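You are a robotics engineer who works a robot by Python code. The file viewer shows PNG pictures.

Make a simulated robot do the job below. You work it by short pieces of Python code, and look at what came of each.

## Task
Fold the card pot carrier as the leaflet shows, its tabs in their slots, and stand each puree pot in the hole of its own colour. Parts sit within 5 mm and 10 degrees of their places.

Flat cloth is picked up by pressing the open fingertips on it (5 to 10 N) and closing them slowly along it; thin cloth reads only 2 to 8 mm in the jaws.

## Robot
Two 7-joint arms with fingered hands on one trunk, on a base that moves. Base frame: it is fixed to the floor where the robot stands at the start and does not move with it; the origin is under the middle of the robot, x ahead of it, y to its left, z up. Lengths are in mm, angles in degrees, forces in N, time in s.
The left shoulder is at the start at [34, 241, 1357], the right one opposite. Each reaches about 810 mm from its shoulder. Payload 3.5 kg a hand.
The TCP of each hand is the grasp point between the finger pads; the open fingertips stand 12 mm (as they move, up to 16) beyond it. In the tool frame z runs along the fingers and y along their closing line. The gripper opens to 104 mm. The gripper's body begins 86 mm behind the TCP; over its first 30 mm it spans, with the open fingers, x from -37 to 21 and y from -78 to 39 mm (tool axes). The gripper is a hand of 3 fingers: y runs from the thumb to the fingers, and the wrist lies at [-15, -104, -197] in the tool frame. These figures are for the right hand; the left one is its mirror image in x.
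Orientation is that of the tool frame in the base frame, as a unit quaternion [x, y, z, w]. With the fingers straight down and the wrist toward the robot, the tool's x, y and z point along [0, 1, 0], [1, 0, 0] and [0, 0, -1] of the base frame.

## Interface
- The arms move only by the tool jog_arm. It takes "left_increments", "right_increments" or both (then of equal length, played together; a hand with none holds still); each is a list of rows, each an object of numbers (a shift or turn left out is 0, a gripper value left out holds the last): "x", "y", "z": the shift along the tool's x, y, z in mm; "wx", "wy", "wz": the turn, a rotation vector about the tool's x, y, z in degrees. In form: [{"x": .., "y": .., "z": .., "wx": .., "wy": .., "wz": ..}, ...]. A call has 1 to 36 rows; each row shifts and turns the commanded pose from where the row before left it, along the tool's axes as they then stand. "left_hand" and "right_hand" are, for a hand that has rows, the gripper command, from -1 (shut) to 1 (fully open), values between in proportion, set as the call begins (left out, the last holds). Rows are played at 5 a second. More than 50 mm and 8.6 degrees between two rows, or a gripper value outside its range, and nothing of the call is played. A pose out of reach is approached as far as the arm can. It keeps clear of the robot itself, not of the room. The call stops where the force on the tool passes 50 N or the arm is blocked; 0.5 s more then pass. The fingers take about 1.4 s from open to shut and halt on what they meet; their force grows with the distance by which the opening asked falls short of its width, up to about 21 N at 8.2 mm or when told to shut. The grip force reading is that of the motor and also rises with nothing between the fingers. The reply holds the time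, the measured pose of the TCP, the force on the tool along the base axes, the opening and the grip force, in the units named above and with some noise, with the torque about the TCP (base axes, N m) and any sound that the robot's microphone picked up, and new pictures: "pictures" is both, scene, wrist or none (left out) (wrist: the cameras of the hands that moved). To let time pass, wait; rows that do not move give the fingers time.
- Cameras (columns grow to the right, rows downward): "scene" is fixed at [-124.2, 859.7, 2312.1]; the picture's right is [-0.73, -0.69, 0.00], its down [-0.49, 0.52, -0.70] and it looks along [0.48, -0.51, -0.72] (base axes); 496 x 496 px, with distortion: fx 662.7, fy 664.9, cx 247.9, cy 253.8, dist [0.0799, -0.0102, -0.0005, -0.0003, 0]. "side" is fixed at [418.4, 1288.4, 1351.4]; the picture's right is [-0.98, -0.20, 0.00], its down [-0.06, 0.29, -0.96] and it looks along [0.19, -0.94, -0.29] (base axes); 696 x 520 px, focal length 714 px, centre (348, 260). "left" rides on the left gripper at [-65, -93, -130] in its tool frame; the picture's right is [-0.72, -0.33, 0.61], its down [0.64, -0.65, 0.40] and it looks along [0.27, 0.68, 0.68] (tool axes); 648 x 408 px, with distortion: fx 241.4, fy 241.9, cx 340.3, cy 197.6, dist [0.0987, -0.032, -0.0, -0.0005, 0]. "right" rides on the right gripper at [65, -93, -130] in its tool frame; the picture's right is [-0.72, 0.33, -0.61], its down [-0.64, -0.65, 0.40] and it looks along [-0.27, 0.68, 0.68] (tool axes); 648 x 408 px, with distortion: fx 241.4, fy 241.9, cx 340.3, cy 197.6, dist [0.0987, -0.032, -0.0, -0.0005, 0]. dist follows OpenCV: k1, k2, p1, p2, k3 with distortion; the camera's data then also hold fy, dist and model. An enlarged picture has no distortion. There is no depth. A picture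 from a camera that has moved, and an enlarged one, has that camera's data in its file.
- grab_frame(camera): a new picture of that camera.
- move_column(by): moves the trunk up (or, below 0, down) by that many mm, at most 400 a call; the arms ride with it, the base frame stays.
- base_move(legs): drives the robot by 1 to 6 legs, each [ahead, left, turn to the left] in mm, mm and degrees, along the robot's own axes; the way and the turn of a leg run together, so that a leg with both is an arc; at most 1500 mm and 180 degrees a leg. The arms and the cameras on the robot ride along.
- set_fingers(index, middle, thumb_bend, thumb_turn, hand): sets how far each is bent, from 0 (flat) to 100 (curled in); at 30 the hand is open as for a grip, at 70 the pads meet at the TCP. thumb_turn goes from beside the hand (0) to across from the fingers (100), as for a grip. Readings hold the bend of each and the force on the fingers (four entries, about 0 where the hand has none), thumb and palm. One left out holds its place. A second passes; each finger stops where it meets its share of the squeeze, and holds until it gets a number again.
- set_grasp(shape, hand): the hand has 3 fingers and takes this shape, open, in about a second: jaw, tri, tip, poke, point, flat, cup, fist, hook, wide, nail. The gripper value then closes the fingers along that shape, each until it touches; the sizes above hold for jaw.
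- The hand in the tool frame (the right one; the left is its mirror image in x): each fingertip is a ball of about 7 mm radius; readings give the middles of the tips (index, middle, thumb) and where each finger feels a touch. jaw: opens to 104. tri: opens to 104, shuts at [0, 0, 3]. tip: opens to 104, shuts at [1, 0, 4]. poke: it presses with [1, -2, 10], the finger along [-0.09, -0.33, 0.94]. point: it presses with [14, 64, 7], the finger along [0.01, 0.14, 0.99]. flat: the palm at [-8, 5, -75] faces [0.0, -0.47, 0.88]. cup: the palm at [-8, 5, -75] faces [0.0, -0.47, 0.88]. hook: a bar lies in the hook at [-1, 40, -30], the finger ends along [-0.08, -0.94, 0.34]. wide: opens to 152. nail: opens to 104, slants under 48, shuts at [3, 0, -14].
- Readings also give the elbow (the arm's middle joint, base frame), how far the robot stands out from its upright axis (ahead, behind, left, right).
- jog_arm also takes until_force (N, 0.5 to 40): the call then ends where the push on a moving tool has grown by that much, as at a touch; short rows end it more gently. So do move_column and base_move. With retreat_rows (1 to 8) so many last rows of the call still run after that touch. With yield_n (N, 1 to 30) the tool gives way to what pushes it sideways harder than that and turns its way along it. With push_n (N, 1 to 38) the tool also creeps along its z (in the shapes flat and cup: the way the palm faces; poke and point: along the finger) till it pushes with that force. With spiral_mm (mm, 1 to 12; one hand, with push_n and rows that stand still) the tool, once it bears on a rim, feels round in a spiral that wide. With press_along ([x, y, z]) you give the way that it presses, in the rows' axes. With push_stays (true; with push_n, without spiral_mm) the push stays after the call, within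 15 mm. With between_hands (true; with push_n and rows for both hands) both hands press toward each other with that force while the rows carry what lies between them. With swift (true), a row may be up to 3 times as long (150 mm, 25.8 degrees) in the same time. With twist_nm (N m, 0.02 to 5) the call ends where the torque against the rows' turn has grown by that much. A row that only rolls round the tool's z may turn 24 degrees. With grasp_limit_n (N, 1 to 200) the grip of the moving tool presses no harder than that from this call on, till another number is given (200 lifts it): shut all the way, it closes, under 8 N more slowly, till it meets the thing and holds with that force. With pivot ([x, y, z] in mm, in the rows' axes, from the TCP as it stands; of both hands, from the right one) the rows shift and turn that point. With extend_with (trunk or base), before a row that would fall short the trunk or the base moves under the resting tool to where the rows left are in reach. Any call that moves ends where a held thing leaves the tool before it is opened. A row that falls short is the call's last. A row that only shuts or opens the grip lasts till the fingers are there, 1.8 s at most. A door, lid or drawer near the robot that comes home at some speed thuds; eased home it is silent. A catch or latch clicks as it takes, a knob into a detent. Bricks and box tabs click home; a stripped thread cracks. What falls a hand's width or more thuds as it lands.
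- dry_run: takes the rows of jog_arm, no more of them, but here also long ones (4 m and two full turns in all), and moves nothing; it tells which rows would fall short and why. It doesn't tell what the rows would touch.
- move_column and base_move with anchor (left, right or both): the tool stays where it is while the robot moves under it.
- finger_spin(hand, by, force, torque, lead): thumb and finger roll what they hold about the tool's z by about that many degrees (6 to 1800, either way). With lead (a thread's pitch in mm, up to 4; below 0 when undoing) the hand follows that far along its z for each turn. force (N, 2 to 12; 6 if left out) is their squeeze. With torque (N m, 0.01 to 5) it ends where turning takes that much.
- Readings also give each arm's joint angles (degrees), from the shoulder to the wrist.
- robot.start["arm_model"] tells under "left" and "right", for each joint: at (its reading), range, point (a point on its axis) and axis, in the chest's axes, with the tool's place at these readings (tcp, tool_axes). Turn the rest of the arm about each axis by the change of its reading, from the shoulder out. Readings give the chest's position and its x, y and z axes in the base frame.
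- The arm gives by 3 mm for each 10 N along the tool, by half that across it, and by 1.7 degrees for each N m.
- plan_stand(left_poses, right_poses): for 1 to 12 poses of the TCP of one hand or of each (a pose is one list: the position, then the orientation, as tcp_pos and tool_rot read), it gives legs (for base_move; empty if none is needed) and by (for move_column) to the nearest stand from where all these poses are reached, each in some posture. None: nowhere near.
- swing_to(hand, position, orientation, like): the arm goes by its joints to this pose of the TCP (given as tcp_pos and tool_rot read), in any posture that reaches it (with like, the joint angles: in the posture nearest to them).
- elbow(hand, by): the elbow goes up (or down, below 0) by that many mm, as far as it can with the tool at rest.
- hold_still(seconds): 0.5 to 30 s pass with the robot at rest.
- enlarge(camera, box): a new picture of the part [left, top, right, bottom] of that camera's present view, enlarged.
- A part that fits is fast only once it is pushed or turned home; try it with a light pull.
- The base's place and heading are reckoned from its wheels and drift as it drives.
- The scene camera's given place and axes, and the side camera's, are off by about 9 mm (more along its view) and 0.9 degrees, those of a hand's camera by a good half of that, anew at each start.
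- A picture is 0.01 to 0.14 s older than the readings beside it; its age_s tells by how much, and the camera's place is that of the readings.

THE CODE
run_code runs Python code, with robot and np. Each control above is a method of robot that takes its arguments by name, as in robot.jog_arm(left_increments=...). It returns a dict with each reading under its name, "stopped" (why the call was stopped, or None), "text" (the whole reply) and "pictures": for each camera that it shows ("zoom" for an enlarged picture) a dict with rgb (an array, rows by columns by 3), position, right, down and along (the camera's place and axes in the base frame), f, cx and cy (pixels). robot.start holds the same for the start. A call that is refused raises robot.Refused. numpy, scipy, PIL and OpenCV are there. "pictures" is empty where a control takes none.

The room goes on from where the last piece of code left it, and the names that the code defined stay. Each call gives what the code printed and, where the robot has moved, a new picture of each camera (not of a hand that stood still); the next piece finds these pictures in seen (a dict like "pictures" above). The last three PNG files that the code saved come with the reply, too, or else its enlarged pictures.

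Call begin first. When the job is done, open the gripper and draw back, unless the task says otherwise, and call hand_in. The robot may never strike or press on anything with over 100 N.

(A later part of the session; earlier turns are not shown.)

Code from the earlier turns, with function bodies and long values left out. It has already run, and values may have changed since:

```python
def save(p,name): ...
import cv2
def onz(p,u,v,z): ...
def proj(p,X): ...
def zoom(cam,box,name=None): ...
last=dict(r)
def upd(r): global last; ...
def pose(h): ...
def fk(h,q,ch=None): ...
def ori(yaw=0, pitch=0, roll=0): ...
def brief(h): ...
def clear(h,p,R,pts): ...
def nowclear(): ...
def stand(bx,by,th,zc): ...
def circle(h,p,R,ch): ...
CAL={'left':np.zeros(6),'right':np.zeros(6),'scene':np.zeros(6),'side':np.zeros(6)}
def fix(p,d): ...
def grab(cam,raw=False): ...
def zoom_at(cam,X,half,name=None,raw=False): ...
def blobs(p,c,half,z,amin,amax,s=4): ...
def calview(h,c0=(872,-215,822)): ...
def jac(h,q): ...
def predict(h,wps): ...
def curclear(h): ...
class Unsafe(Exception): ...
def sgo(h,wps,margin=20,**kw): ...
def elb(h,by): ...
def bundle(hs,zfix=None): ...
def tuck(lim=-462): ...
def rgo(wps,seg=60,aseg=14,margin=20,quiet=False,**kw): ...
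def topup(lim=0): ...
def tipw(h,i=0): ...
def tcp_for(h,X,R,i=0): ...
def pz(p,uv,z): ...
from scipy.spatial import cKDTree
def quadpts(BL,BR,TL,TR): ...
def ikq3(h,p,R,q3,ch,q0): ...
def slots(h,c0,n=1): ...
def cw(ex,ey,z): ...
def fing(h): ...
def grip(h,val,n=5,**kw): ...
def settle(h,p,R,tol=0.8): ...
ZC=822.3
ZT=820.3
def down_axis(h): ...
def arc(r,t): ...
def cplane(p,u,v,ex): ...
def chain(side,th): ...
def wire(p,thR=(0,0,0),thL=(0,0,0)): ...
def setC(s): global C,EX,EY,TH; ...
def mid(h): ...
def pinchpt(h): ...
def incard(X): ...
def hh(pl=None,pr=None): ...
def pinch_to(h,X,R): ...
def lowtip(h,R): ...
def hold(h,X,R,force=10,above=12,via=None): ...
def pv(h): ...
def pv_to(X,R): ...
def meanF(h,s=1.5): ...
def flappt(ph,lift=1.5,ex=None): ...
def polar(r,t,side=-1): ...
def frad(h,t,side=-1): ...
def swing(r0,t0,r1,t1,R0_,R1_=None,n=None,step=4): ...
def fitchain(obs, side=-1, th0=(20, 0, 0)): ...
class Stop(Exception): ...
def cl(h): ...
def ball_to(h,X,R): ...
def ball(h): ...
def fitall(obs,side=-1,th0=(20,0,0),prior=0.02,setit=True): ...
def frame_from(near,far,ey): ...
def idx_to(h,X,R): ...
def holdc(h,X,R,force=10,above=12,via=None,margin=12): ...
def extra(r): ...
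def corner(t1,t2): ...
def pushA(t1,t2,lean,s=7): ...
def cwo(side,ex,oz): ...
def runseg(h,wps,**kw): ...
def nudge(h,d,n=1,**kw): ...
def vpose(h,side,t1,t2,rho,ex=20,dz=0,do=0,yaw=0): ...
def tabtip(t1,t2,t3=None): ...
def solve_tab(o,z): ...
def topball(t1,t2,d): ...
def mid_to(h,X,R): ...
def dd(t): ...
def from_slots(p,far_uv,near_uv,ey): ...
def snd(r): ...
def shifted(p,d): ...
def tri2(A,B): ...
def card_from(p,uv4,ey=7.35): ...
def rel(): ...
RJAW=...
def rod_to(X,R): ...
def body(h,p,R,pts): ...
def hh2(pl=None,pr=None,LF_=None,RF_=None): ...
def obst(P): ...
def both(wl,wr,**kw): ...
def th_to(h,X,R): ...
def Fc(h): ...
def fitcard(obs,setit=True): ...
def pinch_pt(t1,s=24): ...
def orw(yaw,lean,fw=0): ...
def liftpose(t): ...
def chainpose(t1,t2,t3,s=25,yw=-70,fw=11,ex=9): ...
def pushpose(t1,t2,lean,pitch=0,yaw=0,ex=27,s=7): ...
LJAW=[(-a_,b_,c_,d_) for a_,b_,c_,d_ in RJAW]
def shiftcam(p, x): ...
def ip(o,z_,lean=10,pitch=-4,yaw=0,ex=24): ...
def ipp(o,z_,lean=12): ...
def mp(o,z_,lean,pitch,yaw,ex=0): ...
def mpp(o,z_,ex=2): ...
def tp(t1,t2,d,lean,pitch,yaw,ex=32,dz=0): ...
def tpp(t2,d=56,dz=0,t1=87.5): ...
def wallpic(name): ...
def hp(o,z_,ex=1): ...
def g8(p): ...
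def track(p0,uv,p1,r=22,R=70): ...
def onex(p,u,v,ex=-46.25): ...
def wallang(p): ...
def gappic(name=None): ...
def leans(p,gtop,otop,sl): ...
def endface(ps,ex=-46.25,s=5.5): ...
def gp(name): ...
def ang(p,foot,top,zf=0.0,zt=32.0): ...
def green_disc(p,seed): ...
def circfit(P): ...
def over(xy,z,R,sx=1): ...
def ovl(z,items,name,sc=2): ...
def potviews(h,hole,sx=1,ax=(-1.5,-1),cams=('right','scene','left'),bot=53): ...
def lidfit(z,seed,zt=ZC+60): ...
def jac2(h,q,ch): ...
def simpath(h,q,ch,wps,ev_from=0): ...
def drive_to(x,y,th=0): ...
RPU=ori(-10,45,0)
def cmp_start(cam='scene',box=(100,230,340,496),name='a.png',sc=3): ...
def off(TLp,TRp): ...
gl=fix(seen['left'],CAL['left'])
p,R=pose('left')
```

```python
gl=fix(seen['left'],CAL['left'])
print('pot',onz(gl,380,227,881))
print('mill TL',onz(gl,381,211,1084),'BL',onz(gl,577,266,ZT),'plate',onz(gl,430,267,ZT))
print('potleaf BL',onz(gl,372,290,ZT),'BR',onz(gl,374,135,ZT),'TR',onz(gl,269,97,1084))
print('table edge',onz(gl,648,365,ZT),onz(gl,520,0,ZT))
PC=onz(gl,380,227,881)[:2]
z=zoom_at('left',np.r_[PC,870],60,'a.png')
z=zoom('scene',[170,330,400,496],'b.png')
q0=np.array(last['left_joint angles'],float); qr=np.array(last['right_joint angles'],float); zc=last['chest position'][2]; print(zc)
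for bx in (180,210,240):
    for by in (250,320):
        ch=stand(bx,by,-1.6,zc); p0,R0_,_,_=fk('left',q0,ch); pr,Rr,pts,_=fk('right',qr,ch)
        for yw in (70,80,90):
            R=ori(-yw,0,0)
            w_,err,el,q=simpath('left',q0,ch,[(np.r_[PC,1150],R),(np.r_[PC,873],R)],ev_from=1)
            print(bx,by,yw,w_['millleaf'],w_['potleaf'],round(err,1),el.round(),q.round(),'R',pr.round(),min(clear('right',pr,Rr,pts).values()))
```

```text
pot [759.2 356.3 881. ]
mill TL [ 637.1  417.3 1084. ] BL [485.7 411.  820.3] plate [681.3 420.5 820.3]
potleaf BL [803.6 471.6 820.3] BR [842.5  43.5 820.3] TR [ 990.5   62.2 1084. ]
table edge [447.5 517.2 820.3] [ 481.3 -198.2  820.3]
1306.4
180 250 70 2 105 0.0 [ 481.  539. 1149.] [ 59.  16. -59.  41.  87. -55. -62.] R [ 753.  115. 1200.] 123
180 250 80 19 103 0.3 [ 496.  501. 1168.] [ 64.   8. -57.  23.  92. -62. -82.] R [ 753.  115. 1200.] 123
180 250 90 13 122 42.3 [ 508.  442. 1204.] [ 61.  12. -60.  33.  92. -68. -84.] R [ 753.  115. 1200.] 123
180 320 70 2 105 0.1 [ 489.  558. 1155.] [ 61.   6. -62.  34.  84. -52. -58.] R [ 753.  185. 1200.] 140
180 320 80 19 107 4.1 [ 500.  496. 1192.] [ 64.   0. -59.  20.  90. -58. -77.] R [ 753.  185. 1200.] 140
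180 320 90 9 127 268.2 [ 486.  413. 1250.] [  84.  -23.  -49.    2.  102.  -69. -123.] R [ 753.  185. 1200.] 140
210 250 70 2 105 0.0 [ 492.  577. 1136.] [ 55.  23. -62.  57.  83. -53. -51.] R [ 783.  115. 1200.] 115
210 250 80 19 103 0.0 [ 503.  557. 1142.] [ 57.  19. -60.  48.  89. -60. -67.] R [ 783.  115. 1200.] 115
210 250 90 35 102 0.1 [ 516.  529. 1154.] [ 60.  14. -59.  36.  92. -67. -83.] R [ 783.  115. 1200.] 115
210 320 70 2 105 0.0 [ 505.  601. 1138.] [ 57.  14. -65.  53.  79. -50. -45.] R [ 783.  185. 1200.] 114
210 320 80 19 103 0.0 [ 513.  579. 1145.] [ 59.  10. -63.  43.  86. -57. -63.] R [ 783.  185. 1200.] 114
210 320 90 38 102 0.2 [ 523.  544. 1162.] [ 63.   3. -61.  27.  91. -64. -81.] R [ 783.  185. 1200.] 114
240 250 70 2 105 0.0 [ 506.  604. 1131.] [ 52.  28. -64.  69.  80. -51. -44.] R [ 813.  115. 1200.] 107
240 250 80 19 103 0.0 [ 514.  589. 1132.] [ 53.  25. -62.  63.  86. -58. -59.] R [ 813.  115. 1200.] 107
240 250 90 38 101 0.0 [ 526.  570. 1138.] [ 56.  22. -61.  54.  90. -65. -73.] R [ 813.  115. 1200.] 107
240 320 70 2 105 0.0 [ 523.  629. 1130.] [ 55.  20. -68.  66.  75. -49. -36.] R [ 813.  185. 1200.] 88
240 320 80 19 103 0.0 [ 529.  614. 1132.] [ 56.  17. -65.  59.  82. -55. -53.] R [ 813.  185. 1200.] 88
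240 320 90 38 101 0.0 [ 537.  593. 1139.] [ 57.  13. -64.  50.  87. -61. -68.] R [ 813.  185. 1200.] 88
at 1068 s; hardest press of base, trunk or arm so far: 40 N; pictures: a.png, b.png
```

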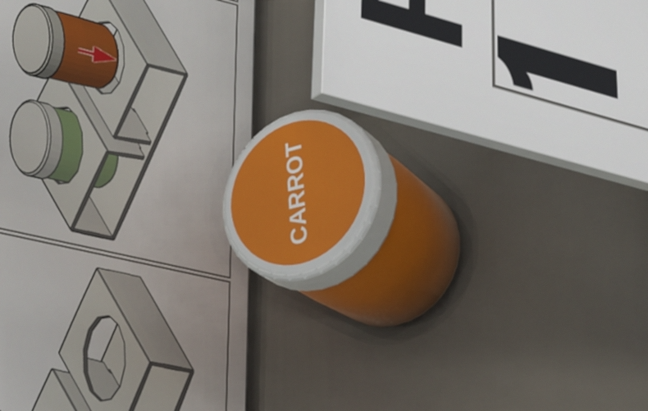

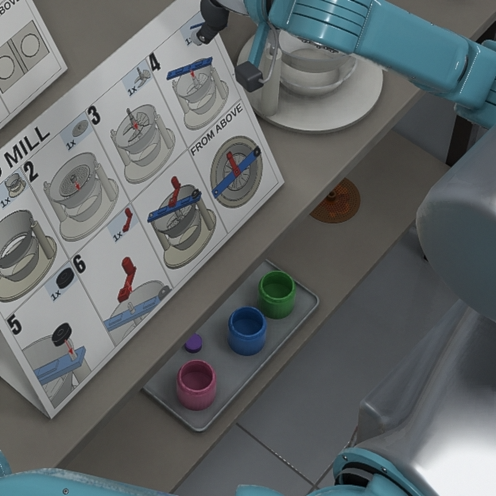

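```python
p,R=pose('right')
r=sgo('right',[(p+[0,-60,0],R)],margin=30)
r=drive_to(222,290,-1.6)
brief('left'); brief('right'); print(curclear('left'),curclear('right'))
RC=ori(-88,0,0)
print(hh2((np.r_[PC,1120],RC),None,LJAW,RJAW))
r=sgo('left',[(np.r_[PC+[15,20],1130],RC)],margin=25)
```

```text
R t 1069.2 p [585.0, 57.0, 1202.5] F [0.4, 0.1, -0.4] w 74.7 ff 0.1 el [260.4, -119.1, 1135.7] q [50.5, 27.2, -30.7, 117.0, 12.6, -84.3, 37.1] 
   elbow forecast [ 258.4 -121.8 1137. ] min clear millleaf 194
[222.2, 290.5, -1.5] None
L t 1071.4 p [833.6, 518.1, 1169.2] F [0.2, 0.3, -0.3] w 79.0 ff 0.1 el [532.9, 686.2, 1273.4] q [83.0, 36.3, -54.4, 63.0, 87.7, -79.9, -31.6] 
R t 1071.4 p [797.8, 96.0, 1202.8] F [0.3, -0.2, 0.2] w 74.7 ff 0.0 el [472.7, -80.4, 1135.1] q [50.5, 27.2, -30.7, 117.1, 12.5, -84.3, 37.2] 
{'millleaf': 244, 'potleaf': 206, 'mill': 671, 'wallR': 1075, 'wallB': 193, 'imp': 891} {'millleaf': 134, 'potleaf': 279, 'mill': 115, 'wallR': 449, 'wallB': 284, 'imp': 326}
(169, (4, 5))
L t 1073.2 p [773.9, 376.5, 1129.4] F [-0.2, 0.4, 0.4] w 79.1 ff 0.1 el [557.4, 619.6, 1246.3] q [78.3, 23.1, -55.4, 67.1, 92.5, -84.7, -47.5] 
   elbow forecast [ 555.4  620.4 1249.8] min clear millleaf 163
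at 1073 s; hardest press of base, trunk or arm so far: 40 N; pictures: scene, right, left, side
```

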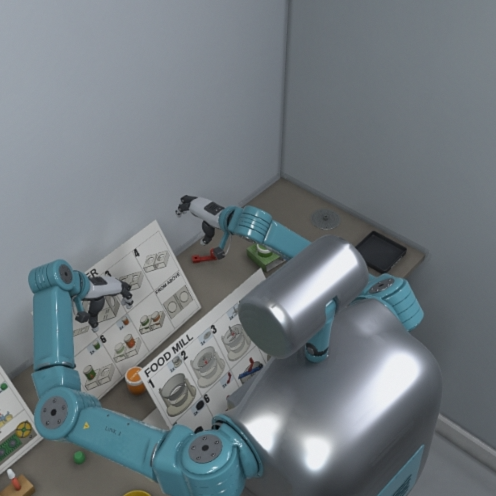

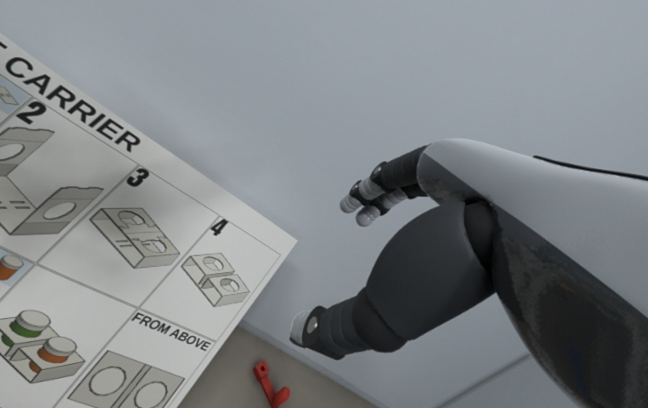

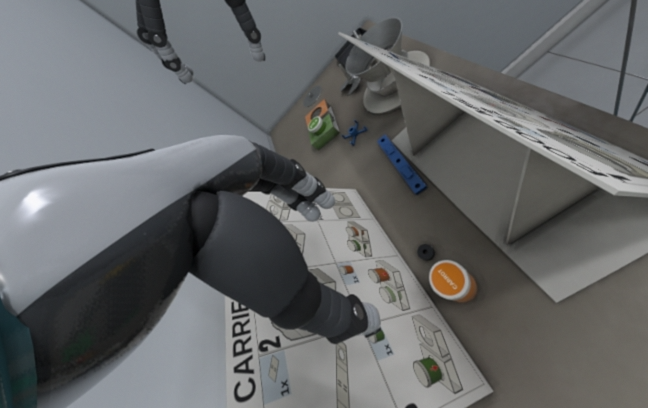

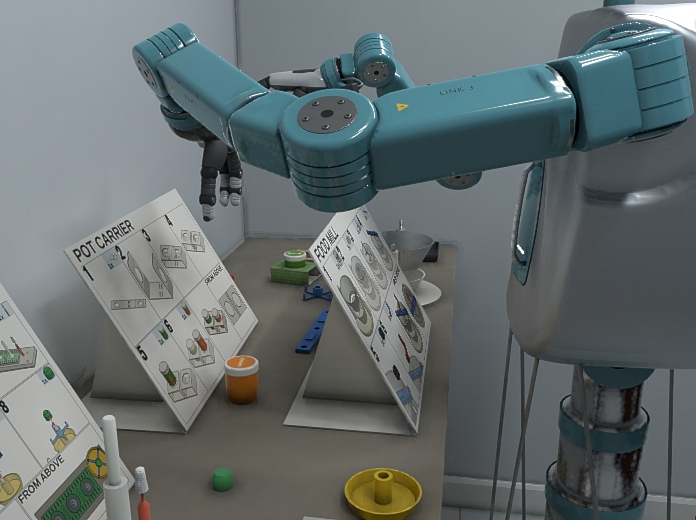

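```python
gl=fix(seen['left'],CAL['left'])
print('pot',onz(gl,449,279,881),'TL',onz(gl,613,193,1084),'TR',onz(gl,339,33,1084),'plate',onz(gl,556,302,ZT),'nut',onz(gl,426,252,830),'potleaf BL',onz(gl,494,391,ZT))
PC=onz(gl,449,279,881)[:2]
print(predict('left',[(np.r_[PC+[12,10],990],RC),over(PC,925,RC,-1),over(PC,873,RC,-1)]))
r=sgo('left',[(np.r_[PC+[12,10],990],RC),over(PC,925,RC,-1)],margin=20,step=15)
zl=zoom_at('left',np.r_[PC,875],60,'a.png')
uv=proj(zl,np.r_[PC+[10,0],881])[0]; print(uv)
```

```text
pot [760.6 358.8 881. ] TL [ 637.4  421.2 1084. ] TR [ 656.     8.4 1084. ] plate [677.4 423.1 820.3] nut [775.4 288.9 830. ] potleaf BL [802.9 474.2 820.3]
({'millleaf': 39, 'potleaf': 102, 'mill': 431, 'wallR': 925, 'wallB': 230, 'imp': 636}, np.float64(4.486247832119407e-05), array([ 522.7,  572.8, 1140.7]), array([ 57.4,  14. , -60. ,  46.5,  87.3, -63.1, -71.5]))
L t 1076.5 p [760.1, 358.4, 925.2] F [0.3, 0.3, 0.1] w 79.1 ff 0.0 el [529.2, 596.0, 1157.4] q [60.6, 18.6, -61.4, 57.2, 87.7, -66.2, -62.8] 
   elbow forecast [ 526.5  596.7 1154.9] min clear millleaf 41
[291.2 224.9]
at 1077 s; hardest press of base, trunk or arm so far: 40 N; pictures: scene, left, side, a.png
```

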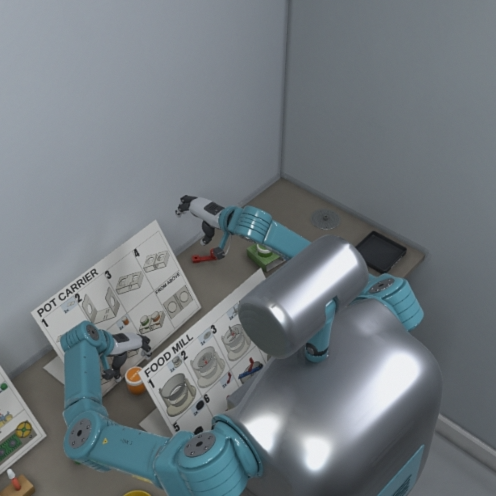

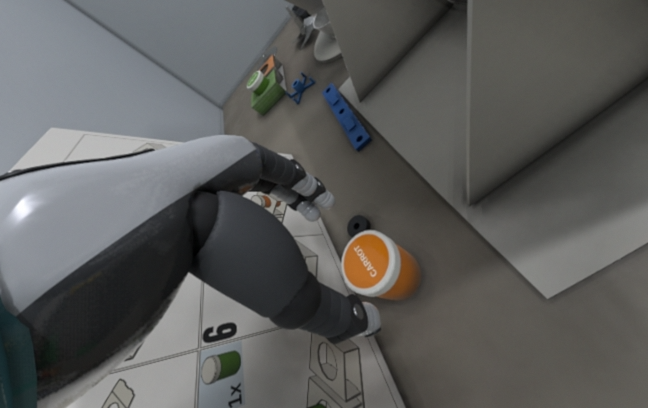

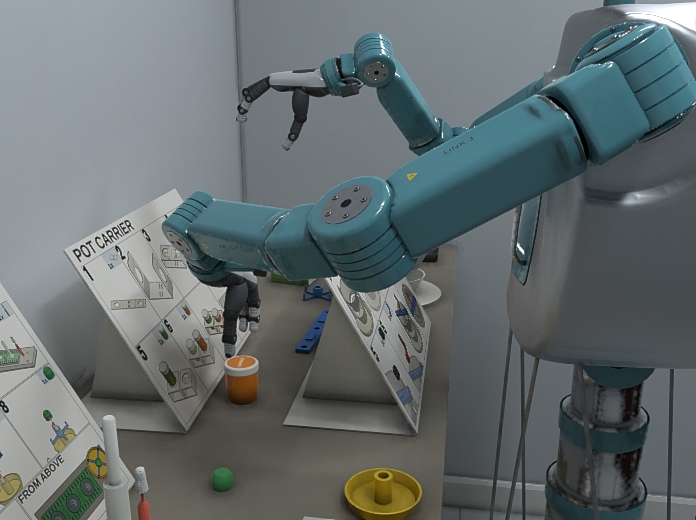

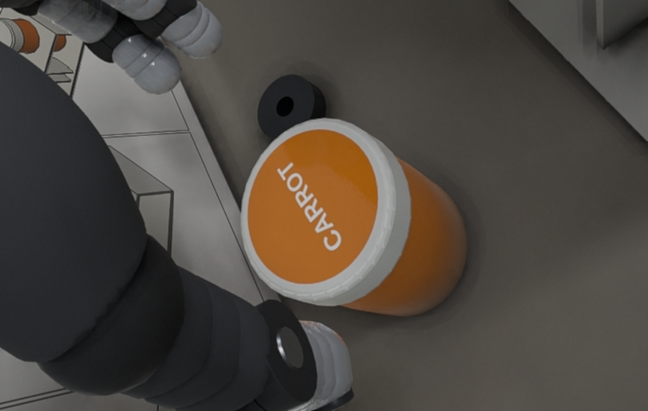

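```python
c_,r_,s_=lidfit(zl,(345,170),ZT+60); print(c_,r_,s_)
PC=c_
r=sgo('left',[over(PC,905,RC,-1),over(PC,873,RC,-1)],margin=20,step=5,until_force=3)
zl=zoom_at('left',np.r_[PC,870],60,'a.png')
zs=zoom_at('side',np.r_[PC+[20,-15],875],75,'b.png')
```

```text
[763.3 355.9] 21.655018959309427 0.0868420993169227
L t 1079.3 p [760.4, 356.3, 873.3] F [-0.2, -0.5, -0.7] w 79.1 ff 0.0 el [523.5, 569.2, 1140.8] q [57.6, 13.5, -60.5, 45.7, 87.7, -62.6, -71.5] 
   elbow forecast [ 525.4  567.8 1144.2] min clear millleaf 51
at 1079 s; hardest press of base, trunk or arm so far: 40 N; pictures: scene, left, side, a.png, b.png
```

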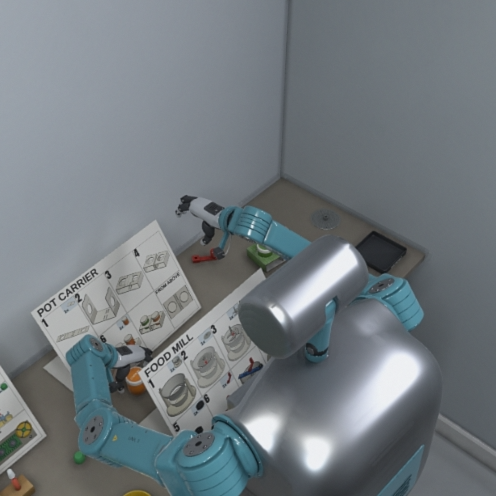

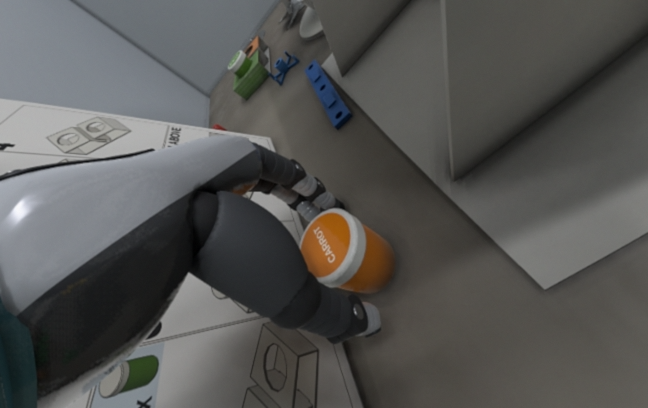

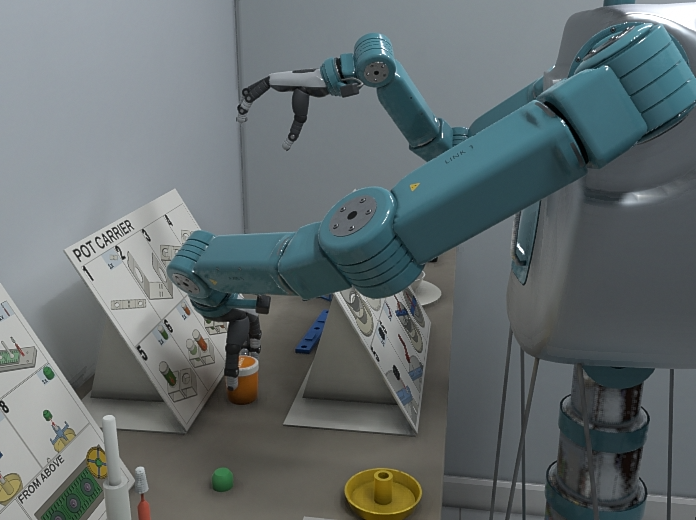

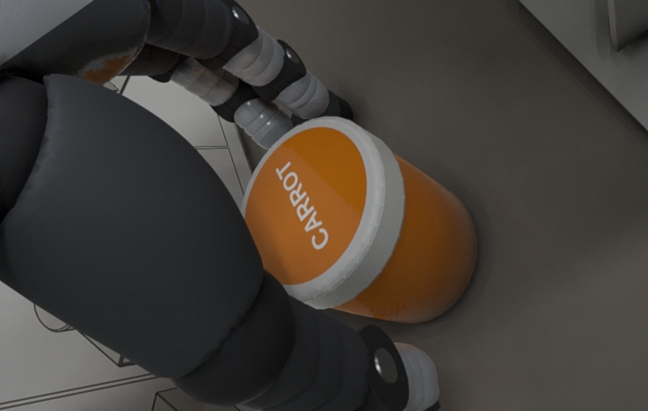

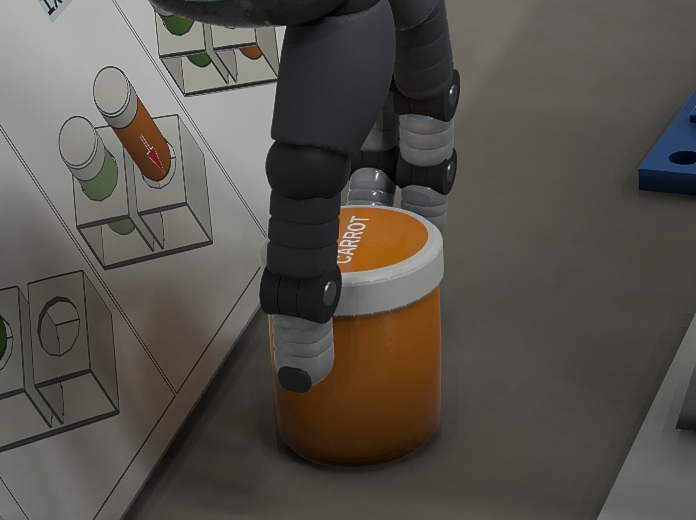

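```python
r=nudge('left',[1.0,0,0],1)
r=grip('left',0.05,4)
r=grip('left',-1,7,grasp_limit_n=12)
p,R=pose('left')
r=sgo('left',[(p+[0,0,15],R)],margin=20,step=4); fing('left')
zl=zoom_at('left',np.r_[PC,880],60,'a.png')
zs=zoom_at('side',np.r_[PC+[20,-15],885],75,'b.png')
```

```text
L t 1081.6 p [761.6, 356.1, 872.4] F [0.5, -0.5, -0.3] w 54.2 ff 0.1 el [525.5, 567.3, 1142.5] q [57.9, 13.1, -60.5, 44.9, 87.7, -62.6, -72.0] 
   tips [[-6.3, 33.3, 4.6], [10.4, 34.5, 3.8], [0.7, -35.5, 2.9]] ff [0.0, 0.1, 0.0, 0.0, 0.0, 0.0] bend [49.0, 49.0, 50.0, 100.0] w 54.2
L t 1083.4 p [761.5, 356.1, 872.7] F [-0.3, -0.9, 0.1] w 44.1 ff 12.4 el [520.4, 569.4, 1141.7] q [57.8, 13.2, -60.5, 45.1, 87.7, -62.7, -71.9] 
   tips [[-6.9, 29.1, 3.7], [11.4, 29.2, 4.2], [0.2, -29.2, 3.1]] ff [7.1, 3.3, 0.0, 0.1, 11.4, 0.0] bend [53.0, 54.0, 53.0, 100.0] w 44.1
L t 1084.5 p [761.8, 356.4, 888.0] F [-0.1, -0.7, -0.8] w 44.1 ff 11.9 el [525.7, 579.0, 1145.8] q [58.4, 14.8, -60.4, 49.1, 87.1, -63.7, -68.8] 
   elbow forecast [ 525.2  576.7 1146.3] min clear millleaf 55
   tips [[-6.9, 29.1, 3.7], [11.4, 29.2, 4.2], [0.2, -29.2, 3.1]] ff [7.1, 3.3, 0.0, 0.0, 11.3, 0.1] bend [53.0, 54.0, 53.0, 100.0] w 44.1
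at 1085 s; hardest press of base, trunk or arm so far: 40 N; pictures: scene, left, side, a.png, b.png
```

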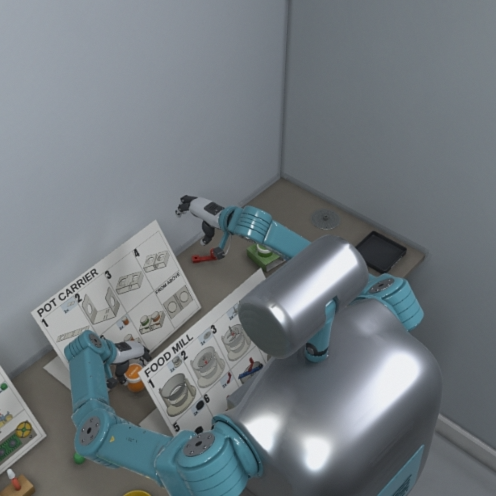

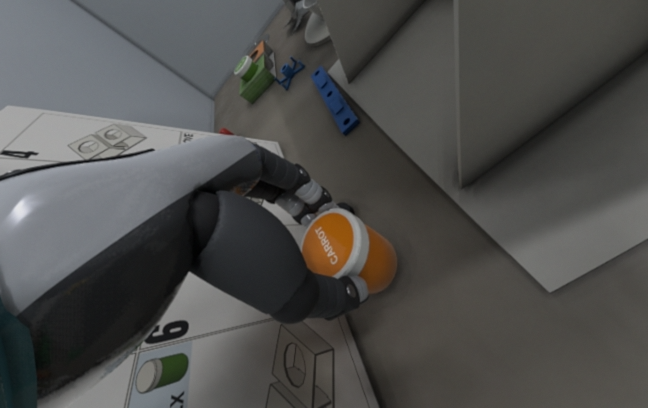

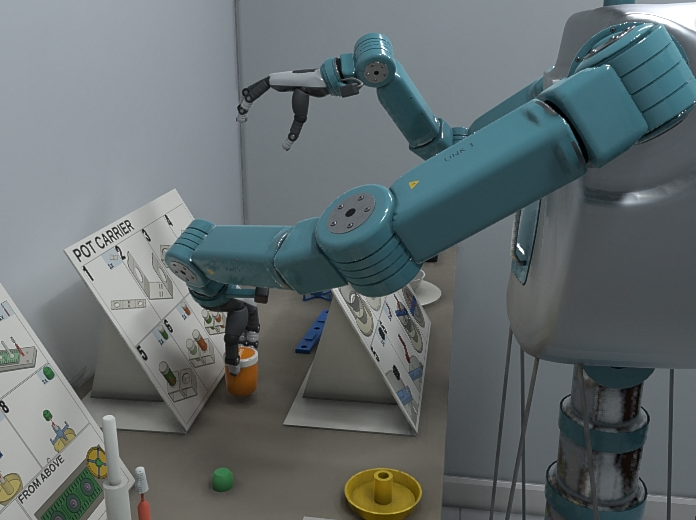

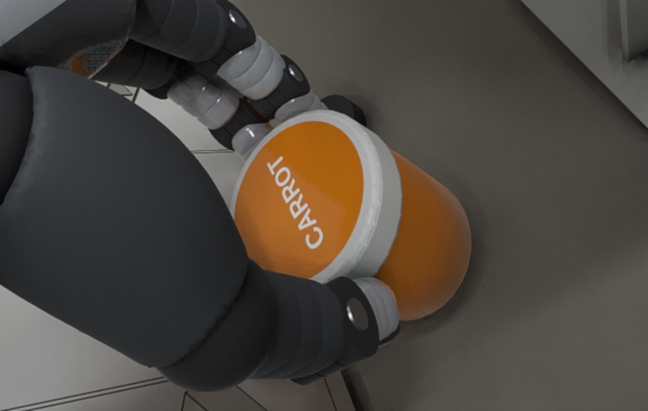

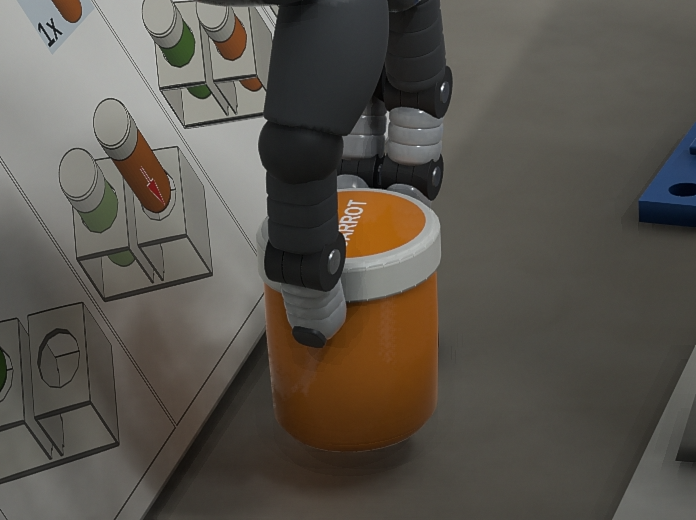

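```python
p,R=pose('left')
r=sgo('left',[(p+[12,8,80],R),(np.r_[p[:2]+[25,15],1185],R),((810,380,1185),ori(-55,0,0))],margin=20,step=18,ast=4); fing('left')
print(hh2(None,None,LJAW,RJAW))
q0=np.array(last['left_joint angles'],float); zc=last['chest position'][2]
O=cw(0,-43.5,0)[:2]
for bx,by in ((275,-198),(275,-160),(260,-180)):
    ch=stand(bx,by,-1.6,zc)
    for yw in (-25,-40,-55):
        print(bx,by,yw,simpath('left',q0,ch,[over(O,1000,ori(yw,0,0),-1),over(O,875,ori(yw,0,0),-1)],ev_from=1))
```

```text
L t 1090.3 p [811.1, 380.8, 1186.2] F [-0.6, -0.9, -1.2] w 42.9 ff 11.8 el [557.8, 631.0, 1282.6] q [85.2, 25.8, -59.2, 72.8, 81.1, -76.9, -11.3] 
   elbow forecast [ 556.2  631.2 1276.6] min clear millleaf 211
   tips [[-5.6, 29.4, 3.8], [10.7, 28.7, 3.8], [0.2, -29.2, 3.1]] ff [7.6, 4.2, 0.0, 0.1, 11.6, 0.0] bend [53.0, 54.0, 53.0, 100.0] w 42.9
(214, (11, 9))
275 -198 -25 ({'millleaf': 47, 'potleaf': 315, 'mill': 75, 'wallR': 230, 'wallB': 207, 'imp': 97}, np.float64(0.02336474778938975), array([ 568.9,  -46.2, 1153.6]), array([ 61.6, -10. , -81.9,  42.7,  32.9, -46.2,  43.8]))
275 -198 -40 ({'millleaf': 44, 'potleaf': 296, 'mill': 59, 'wallR': 255, 'wallB': 204, 'imp': 101}, np.float64(0.03240536415400982), array([ 571.8,  -38.2, 1153.9]), array([ 61.6,  -8.5, -78.8,  40.7,  46.4, -40.2,  17.8]))
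275 -198 -55 ({'millleaf': 47, 'potleaf': 275, 'mill': 46, 'wallR': 256, 'wallB': 201, 'imp': 114}, np.float64(0.12972433749321702), array([ 571.6,  -49.8, 1160.3]), array([ 62.2, -11. , -73.1,  31.3,  65.3, -39. , -17.2]))
275 -160 -25 ({'millleaf': 65, 'potleaf': 301, 'mill': 73, 'wallR': 230, 'wallB': 200, 'imp': 96}, np.float64(18.274062866774322), array([ 549.4,  -71.2, 1173.9]), array([ 63.3, -23. , -80.8,  18.5,  38. , -38.3,  36. ]))
275 -160 -40 ({'millleaf': 61, 'potleaf': 295, 'mill': 57, 'wallR': 255, 'wallB': 203, 'imp': 101}, np.float64(4.150083768936195), array([ 551.8,  -70.8, 1177.6]), array([ 63.9, -23. , -75.4,  13.6,  54.6, -33.2,   3.7]))
275 -160 -55 ({'millleaf': 65, 'potleaf': 282, 'mill': 32, 'wallR': 256, 'wallB': 201, 'imp': 103}, np.float64(17.622692511273367), array([ 555.1,  -60.8, 1172.4]), array([ 66.4, -23. , -64.2,   2. ,  78.9, -32.1, -43.9]))
260 -180 -25 ({'millleaf': 73, 'potleaf': 315, 'mill': 75, 'wallR': 230, 'wallB': 207, 'imp': 96}, np.float64(0.5516325949853024), array([ 538.7,  -85.7, 1175.2]), array([ 63.8, -22.4, -79.4,  18.4,  40.2, -37.3,  32.1]))
260 -180 -40 ({'millleaf': 69, 'potleaf': 298, 'mill': 58, 'wallR': 255, 'wallB': 204, 'imp': 100}, np.float64(1.8863666577672884), array([ 540.5,  -88.1, 1181.4]), array([ 65. , -23. , -72.4,   9.5,  59. , -32.1,  -4.3]))
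260 -180 -55 ({'millleaf': 75, 'potleaf': 283, 'mill': 24, 'wallR': 256, 'wallB': 201, 'imp': 94}, np.float64(28.729676513053793), array([ 545.4,  -63.3, 1164.8]), array([ 66.2, -23. , -64.8,   2. ,  79.9, -33.6, -44.1]))
at 1090 s; hardest press of base, trunk or arm so far: 40 N; pictures: scene, left, side
```

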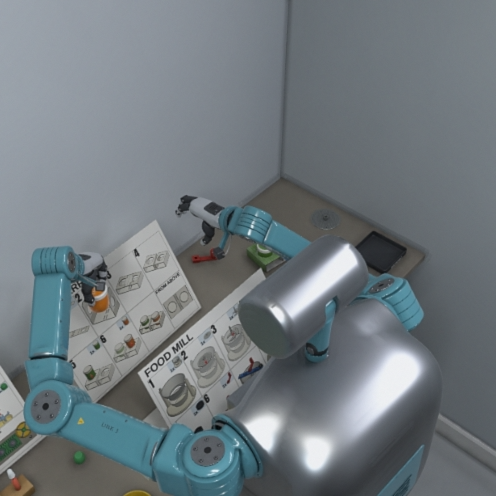

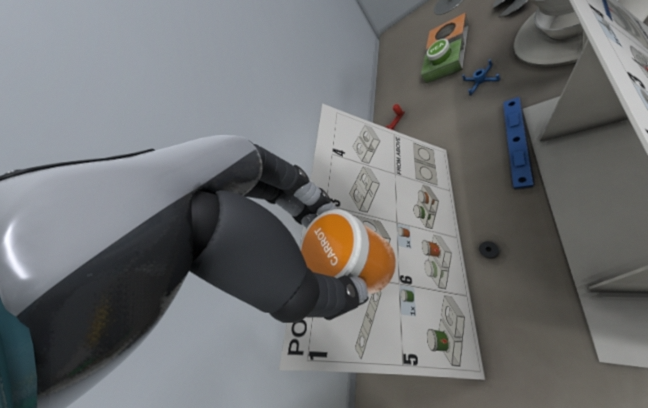

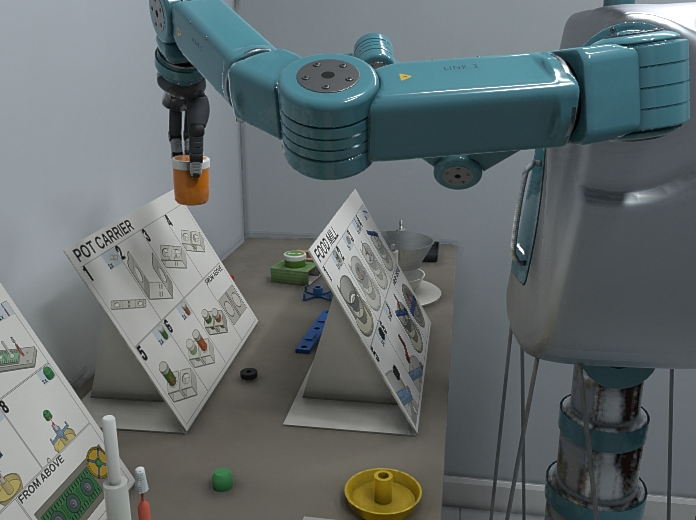

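```python
r=drive_to(222,-45,-1.6); fing('left')
brief('right'); print(curclear('right'))
for k in range(3):
    if last['right_elbow'][1]<-330: r=upd(robot.elbow(hand='right',by=-40)); brief('right'); print(curclear('right'))
for tgt,Rn in [((850,-320,1030),ori(-20,10,0)),((860,-320,1000),ori(-10,5,0)),((870,-330,1000),ori(-30,5,0))]:
    print(predict('right',[(tgt,Rn)]))
```

```text
[219.8, -39.2, -1.4] None
   tips [[-5.9, 29.2, 3.7], [10.7, 28.7, 3.8], [0.2, -29.2, 3.1]] ff [6.8, 4.2, 0.0, 0.0, 11.1, 0.1] bend [53.0, 54.0, 53.0, 100.0] w 42.5
R t 1092.8 p [795.8, -235.1, 1202.9] F [0.1, -0.8, 0.3] w 74.7 ff 0.0 el [470.5, -410.9, 1136.4] q [50.4, 27.2, -30.8, 117.0, 12.4, -84.3, 37.2] 
{'millleaf': 222, 'potleaf': 396, 'mill': 180, 'wallR': 119, 'wallB': 285, 'imp': 256}
R t 1093.7 p [795.8, -234.6, 1203.1] F [0.0, -0.1, 1.0] w 74.7 ff 0.0 el [469.8, -353.4, 1098.4] q [44.0, 14.0, -18.3, 117.0, 5.5, -86.8, 21.8] 
{'millleaf': 221, 'potleaf': 395, 'mill': 119, 'wallR': 180, 'wallB': 285, 'imp': 221}
R t 1094.6 p [796.5, -233.1, 1201.5] F [0.5, 1.4, -0.1] w 74.7 ff 0.1 el [460.5, -292.9, 1083.0] q [41.1, 2.7, -9.8, 117.0, -0.7, -87.2, 9.2] 
{'millleaf': 221, 'potleaf': 395, 'mill': 83, 'wallR': 235, 'wallB': 285, 'imp': 214}
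({'millleaf': 204, 'potleaf': 322, 'mill': 82, 'wallR': 231, 'wallB': 204, 'imp': 212}, np.float64(1.2232362781215214e-06), array([ 463.4, -299.9, 1086.2]), array([ 41.5,   3. ,  -4.7,  83.6, -11.2, -77.3,  20.5]))
({'millleaf': 208, 'potleaf': 328, 'mill': 83, 'wallR': 215, 'wallB': 186, 'imp': 212}, np.float64(2.6968333768173577e-06), array([ 472.9, -314.9, 1097.5]), array([ 44.3,   5.8,  -4.2,  74.1,   0.1, -73.3,  10.5]))
({'millleaf': 203, 'potleaf': 294, 'mill': 80, 'wallR': 225, 'wallB': 177, 'imp': 213}, np.float64(8.018783326049236e-06), array([ 488. , -289.1, 1111.7]), array([ 48.2,   0.7,  -3.7,  67. , -18. , -75.2,  30.4]))
at 1095 s; hardest press of base, trunk or arm so far: 40 N; pictures: scene, right, left, side
```

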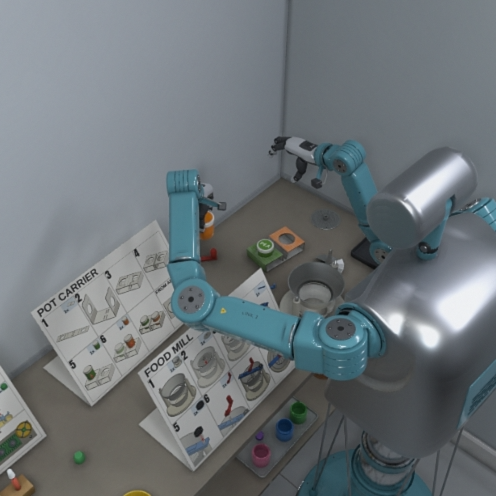

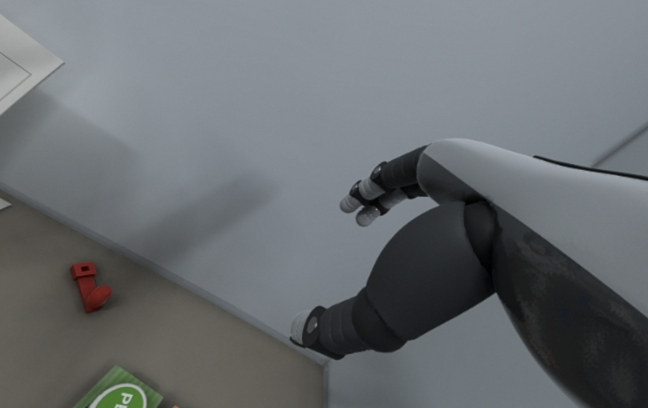

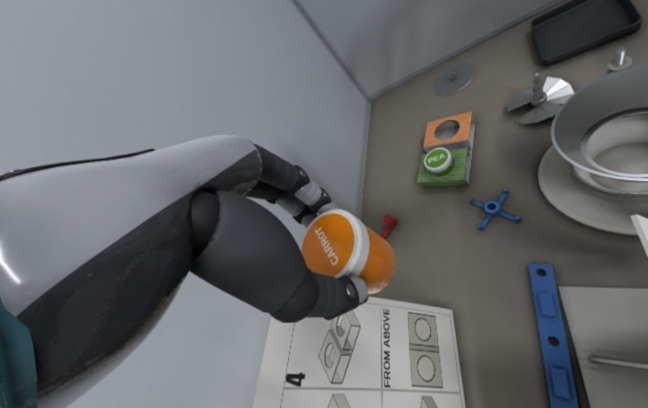

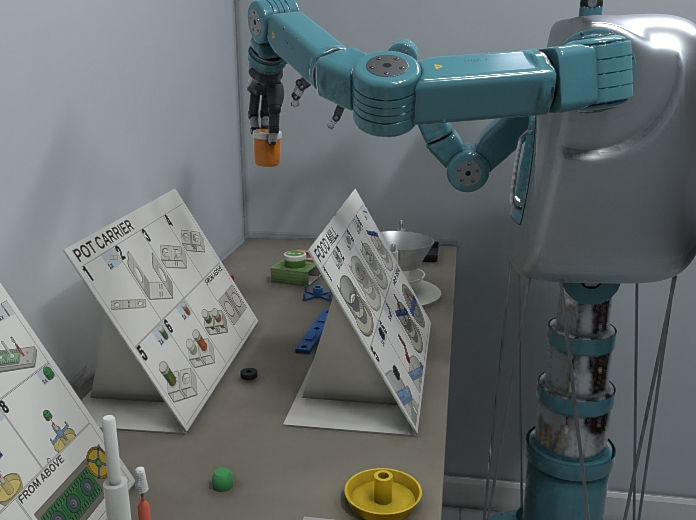

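```python
p,R=pose('right')
r=sgo('right',[(p+[15,-70,10],ori(-10,30,0))],margin=30)
for k in range(2):
    if last['right_elbow'][1]<-305: r=upd(robot.elbow(hand='right',by=-25)); brief('right')
el=np.array(last['right_elbow']); print(el, curclear('right'))
assert el[1]-150>-470
r=drive_to(270,-190,-1.6)
brief('right'); brief('left'); print(curclear('right'),curclear('left'))
gl=grab('left'); save(gl,'a.png')
zl=zoom_at('left',cw(0,0,855),110,'b.png')
```

```text
R t 1095.7 p [811.4, -304.3, 1213.9] F [-1.0, -0.1, -1.2] w 74.7 ff 0.0 el [472.3, -350.0, 1103.7] q [45.2, 13.3, -11.0, 113.4, -0.5, -88.1, 19.0] 
   elbow forecast [ 471.7 -314.7 1096.3] min clear mill 121
R t 1096.7 p [811.5, -304.2, 1213.5] F [-0.3, -0.6, 0.5] w 74.7 ff 0.0 el [469.2, -297.0, 1096.5] q [43.7, 2.4, -2.7, 113.4, -6.9, -87.1, 7.2] 
[ 469.2 -297.  1096.5] {'millleaf': 262, 'potleaf': 424, 'mill': 89, 'wallR': 232, 'wallB': 271, 'imp': 217}
[267.0, -185.7, -1.5] None
R t 1098.5 p [861.3, -451.5, 1212.1] F [0.0, 0.6, -1.0] w 74.7 ff 0.0 el [523.1, -447.1, 1095.6] q [43.7, 2.4, -2.8, 113.4, -6.9, -87.1, 7.3] 
L t 1098.5 p [859.0, -98.7, 1184.3] F [-0.3, 0.3, -1.1] w 42.5 ff 11.8 el [602.7, 154.9, 1280.4] q [85.1, 25.9, -59.2, 73.1, 80.8, -76.7, -10.7] 
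{'millleaf': 388, 'potleaf': 496, 'mill': 163, 'wallR': 83, 'wallB': 221, 'imp': 203} {'millleaf': 134, 'potleaf': 235, 'mill': 320, 'wallR': 468, 'wallB': 168, 'imp': 465}
at 1098 s; hardest press of base, trunk or arm so far: 40 N; pictures: scene, right, left, side, a.png, b.png
```

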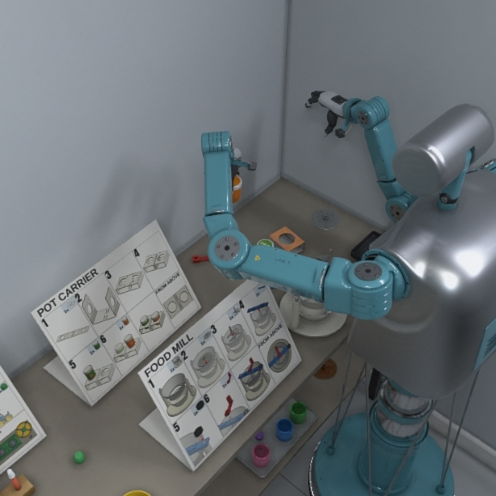

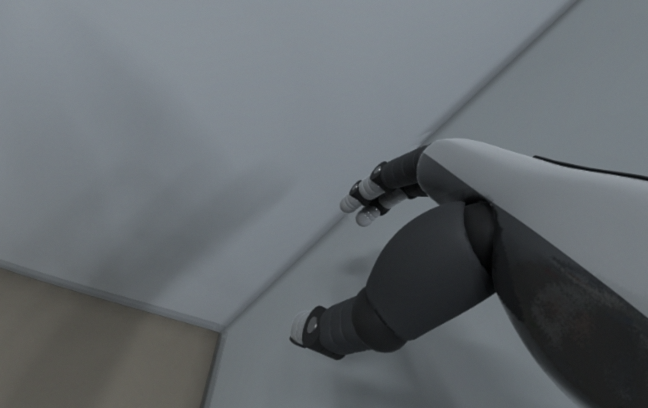

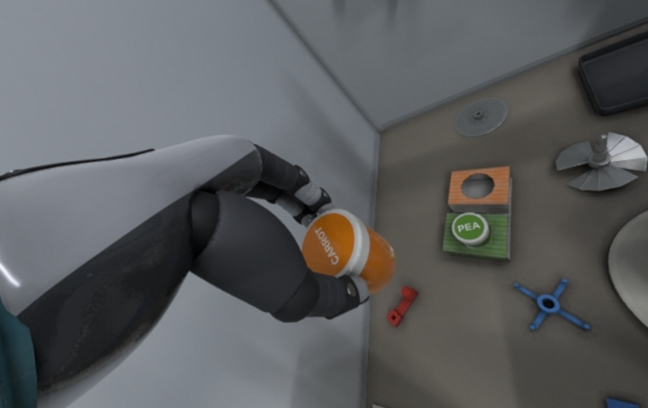

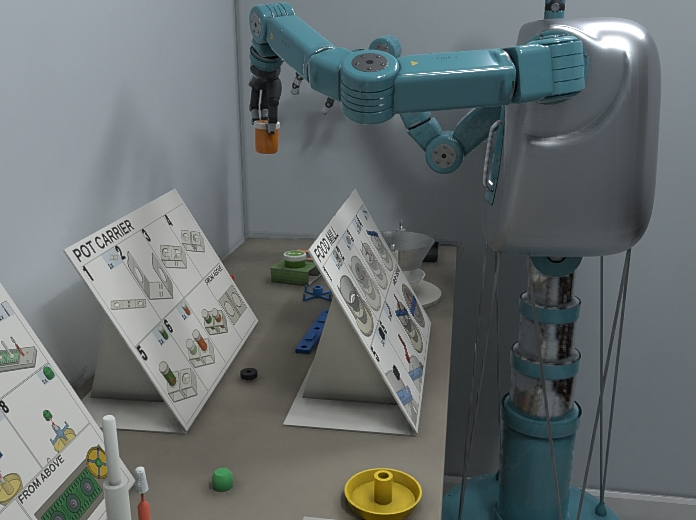

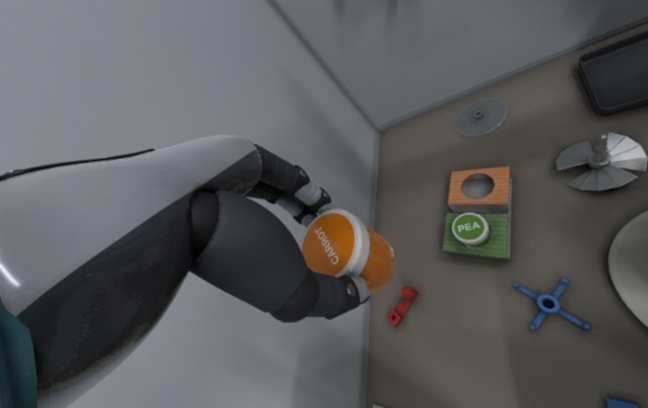

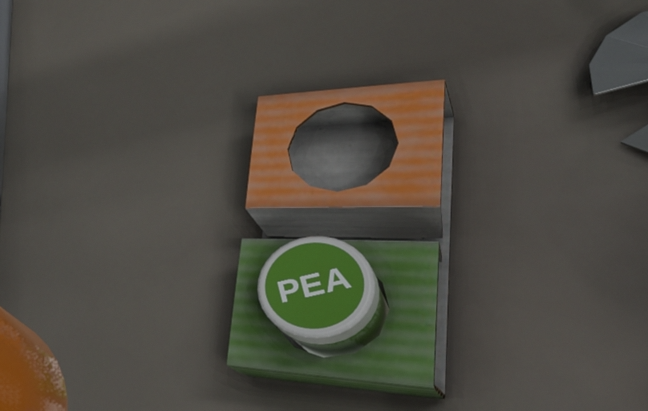

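```python
def holefit(z,seed,zt=ZC+33):
    im=np.asarray(z['rgb']).astype(np.uint8); hsv=cv2.cvtColor(im,cv2.COLOR_RGB2HSV)
    m=(hsv[...,1]<85).astype(np.uint8); m=cv2.morphologyEx(m,cv2.MORPH_CLOSE,np.ones((3,3),np.uint8))
    n,lab=cv2.connectedComponents(m); k=lab[seed[1],seed[0]]
    cs,_=cv2.findContours((lab==k).astype(np.uint8),cv2.RETR_EXTERNAL,cv2.CHAIN_APPROX_NONE); cs=max(cs,key=len)[:,0,:].astype(float)
    P=np.array([onz(z,u,v,zt)[:2] for u,v in cs]); return circfit(P)
c_,r_,s_=holefit(zl,(343,160)); print(c_,r_,s_, cw(0,-44.6,0))
print(lidfit(zl,(315,260)))
HO=c_
RO=ori(-33,0,0)
pre=np.r_[HO+[35,25],960]
print(predict('left',[((850,-190,1030),ori(-40,0,0)),(pre,RO),over(HO,875,RO,-1)]), hh2((pre,RO),None,LJAW,RJAW))
r=sgo('left',[((850,-190,1030),ori(-40,0,0)),(pre,RO)],margin=25,step=20,ast=4); fing('left')
zl=zoom_at('left',np.r_[HO,855],75,'a.png')
print(proj(zl,np.r_[HO,855]))
```

```text
[ 829.1 -301.9] 25.602125257868877 0.38554834267534516 [ 827.1 -311.1    0. ]
(array([ 841.1, -214.9]), np.float64(21.283149945793898), np.float64(0.1307686113844073))
({'millleaf': 50, 'potleaf': 221, 'mill': 64, 'wallR': 254, 'wallB': 167, 'imp': 100}, np.float64(6.734451609445015e-05), array([ 565.4,  -39.1, 1154.8]), array([ 61.2, -10.9, -78.1,  38.5,  39.3, -41.8,  27.9])) (134, (0, 5))
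L t 1101.9 p [863.9, -276.3, 960.2] F [-0.1, 0.2, -0.8] w 42.2 ff 12.3 el [595.6, -1.2, 1196.7] q [70.6, -3.9, -77.4, 48.2, 49.0, -50.6, 25.1] 
   elbow forecast [ 592.6   -6.5 1189.6] min clear millleaf 60
   tips [[-5.9, 29.2, 3.7], [10.7, 28.7, 3.8], [0.7, -30.5, 3.2]] ff [6.8, 4.2, 0.0, 0.0, 11.1, 0.0] bend [53.0, 54.0, 54.0, 100.0] w 42.2
[[336.1 209. ]]
at 1102 s; hardest press of base, trunk or arm so far: 40 N; pictures: scene, left, side, a.png
```

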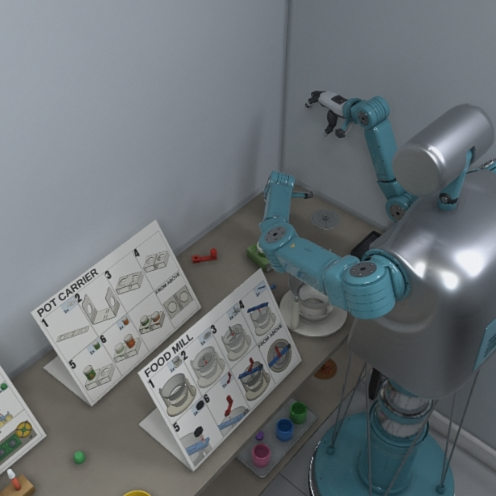

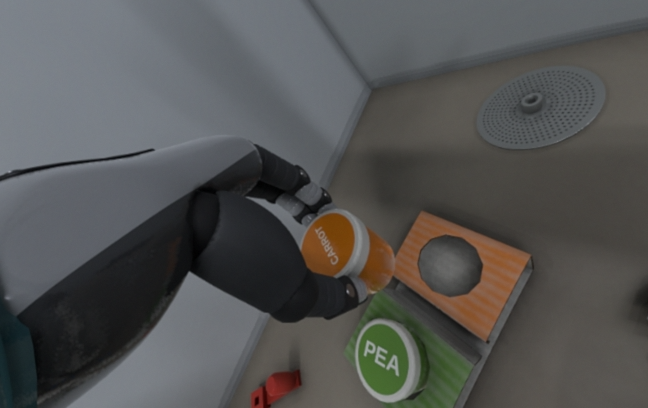

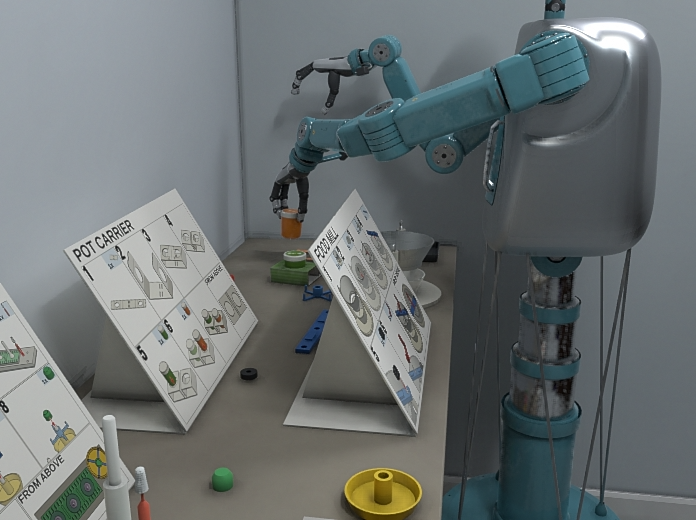

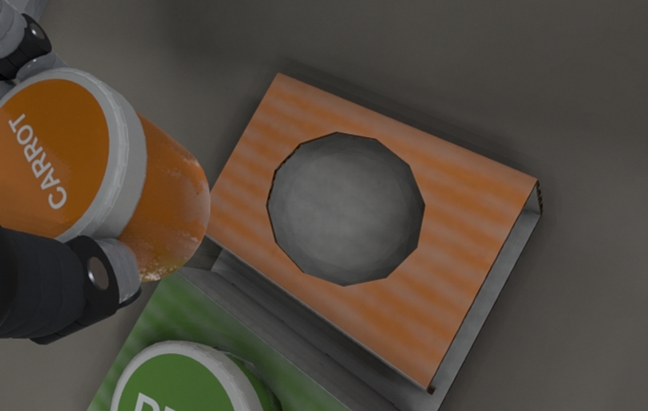

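```python
c_,r_,s_=holefit(zl,(345,210)); print(c_,r_,s_)
HO=c_
r=sgo('left',[over(HO,940,RO,-1),over(HO,916,RO,-1)],margin=25,step=10); fing('left')
zz=potviews('left',HO,sx=-1,ax=(-2,0),cams=('left',),bot=52.3)
zs=zoom_at('side',np.r_[HO+[20,0],875],85,'b.png')
```

```text
[ 828.3 -303.5] 25.80194498777993 0.3149310699718901
L t 1104.1 p [828.0, -303.9, 915.7] F [0.6, 0.4, -0.7] w 43.2 ff 12.5 el [585.1, -16.5, 1174.0] q [67.0, -6.4, -84.3, 49.4, 43.5, -47.0, 35.4] 
   elbow forecast [ 580.8  -18.4 1170.7] min clear millleaf 51
   tips [[-6.7, 29.8, 3.0], [11.2, 28.6, 3.3], [0.0, -30.0, 3.2]] ff [7.5, 4.5, 0.0, 0.1, 11.8, 0.1] bend [52.0, 54.0, 53.0, 100.0] w 43.2
at 1104 s; hardest press of base, trunk or arm so far: 40 N; pictures: scene, left, side, a.png, b.png
```

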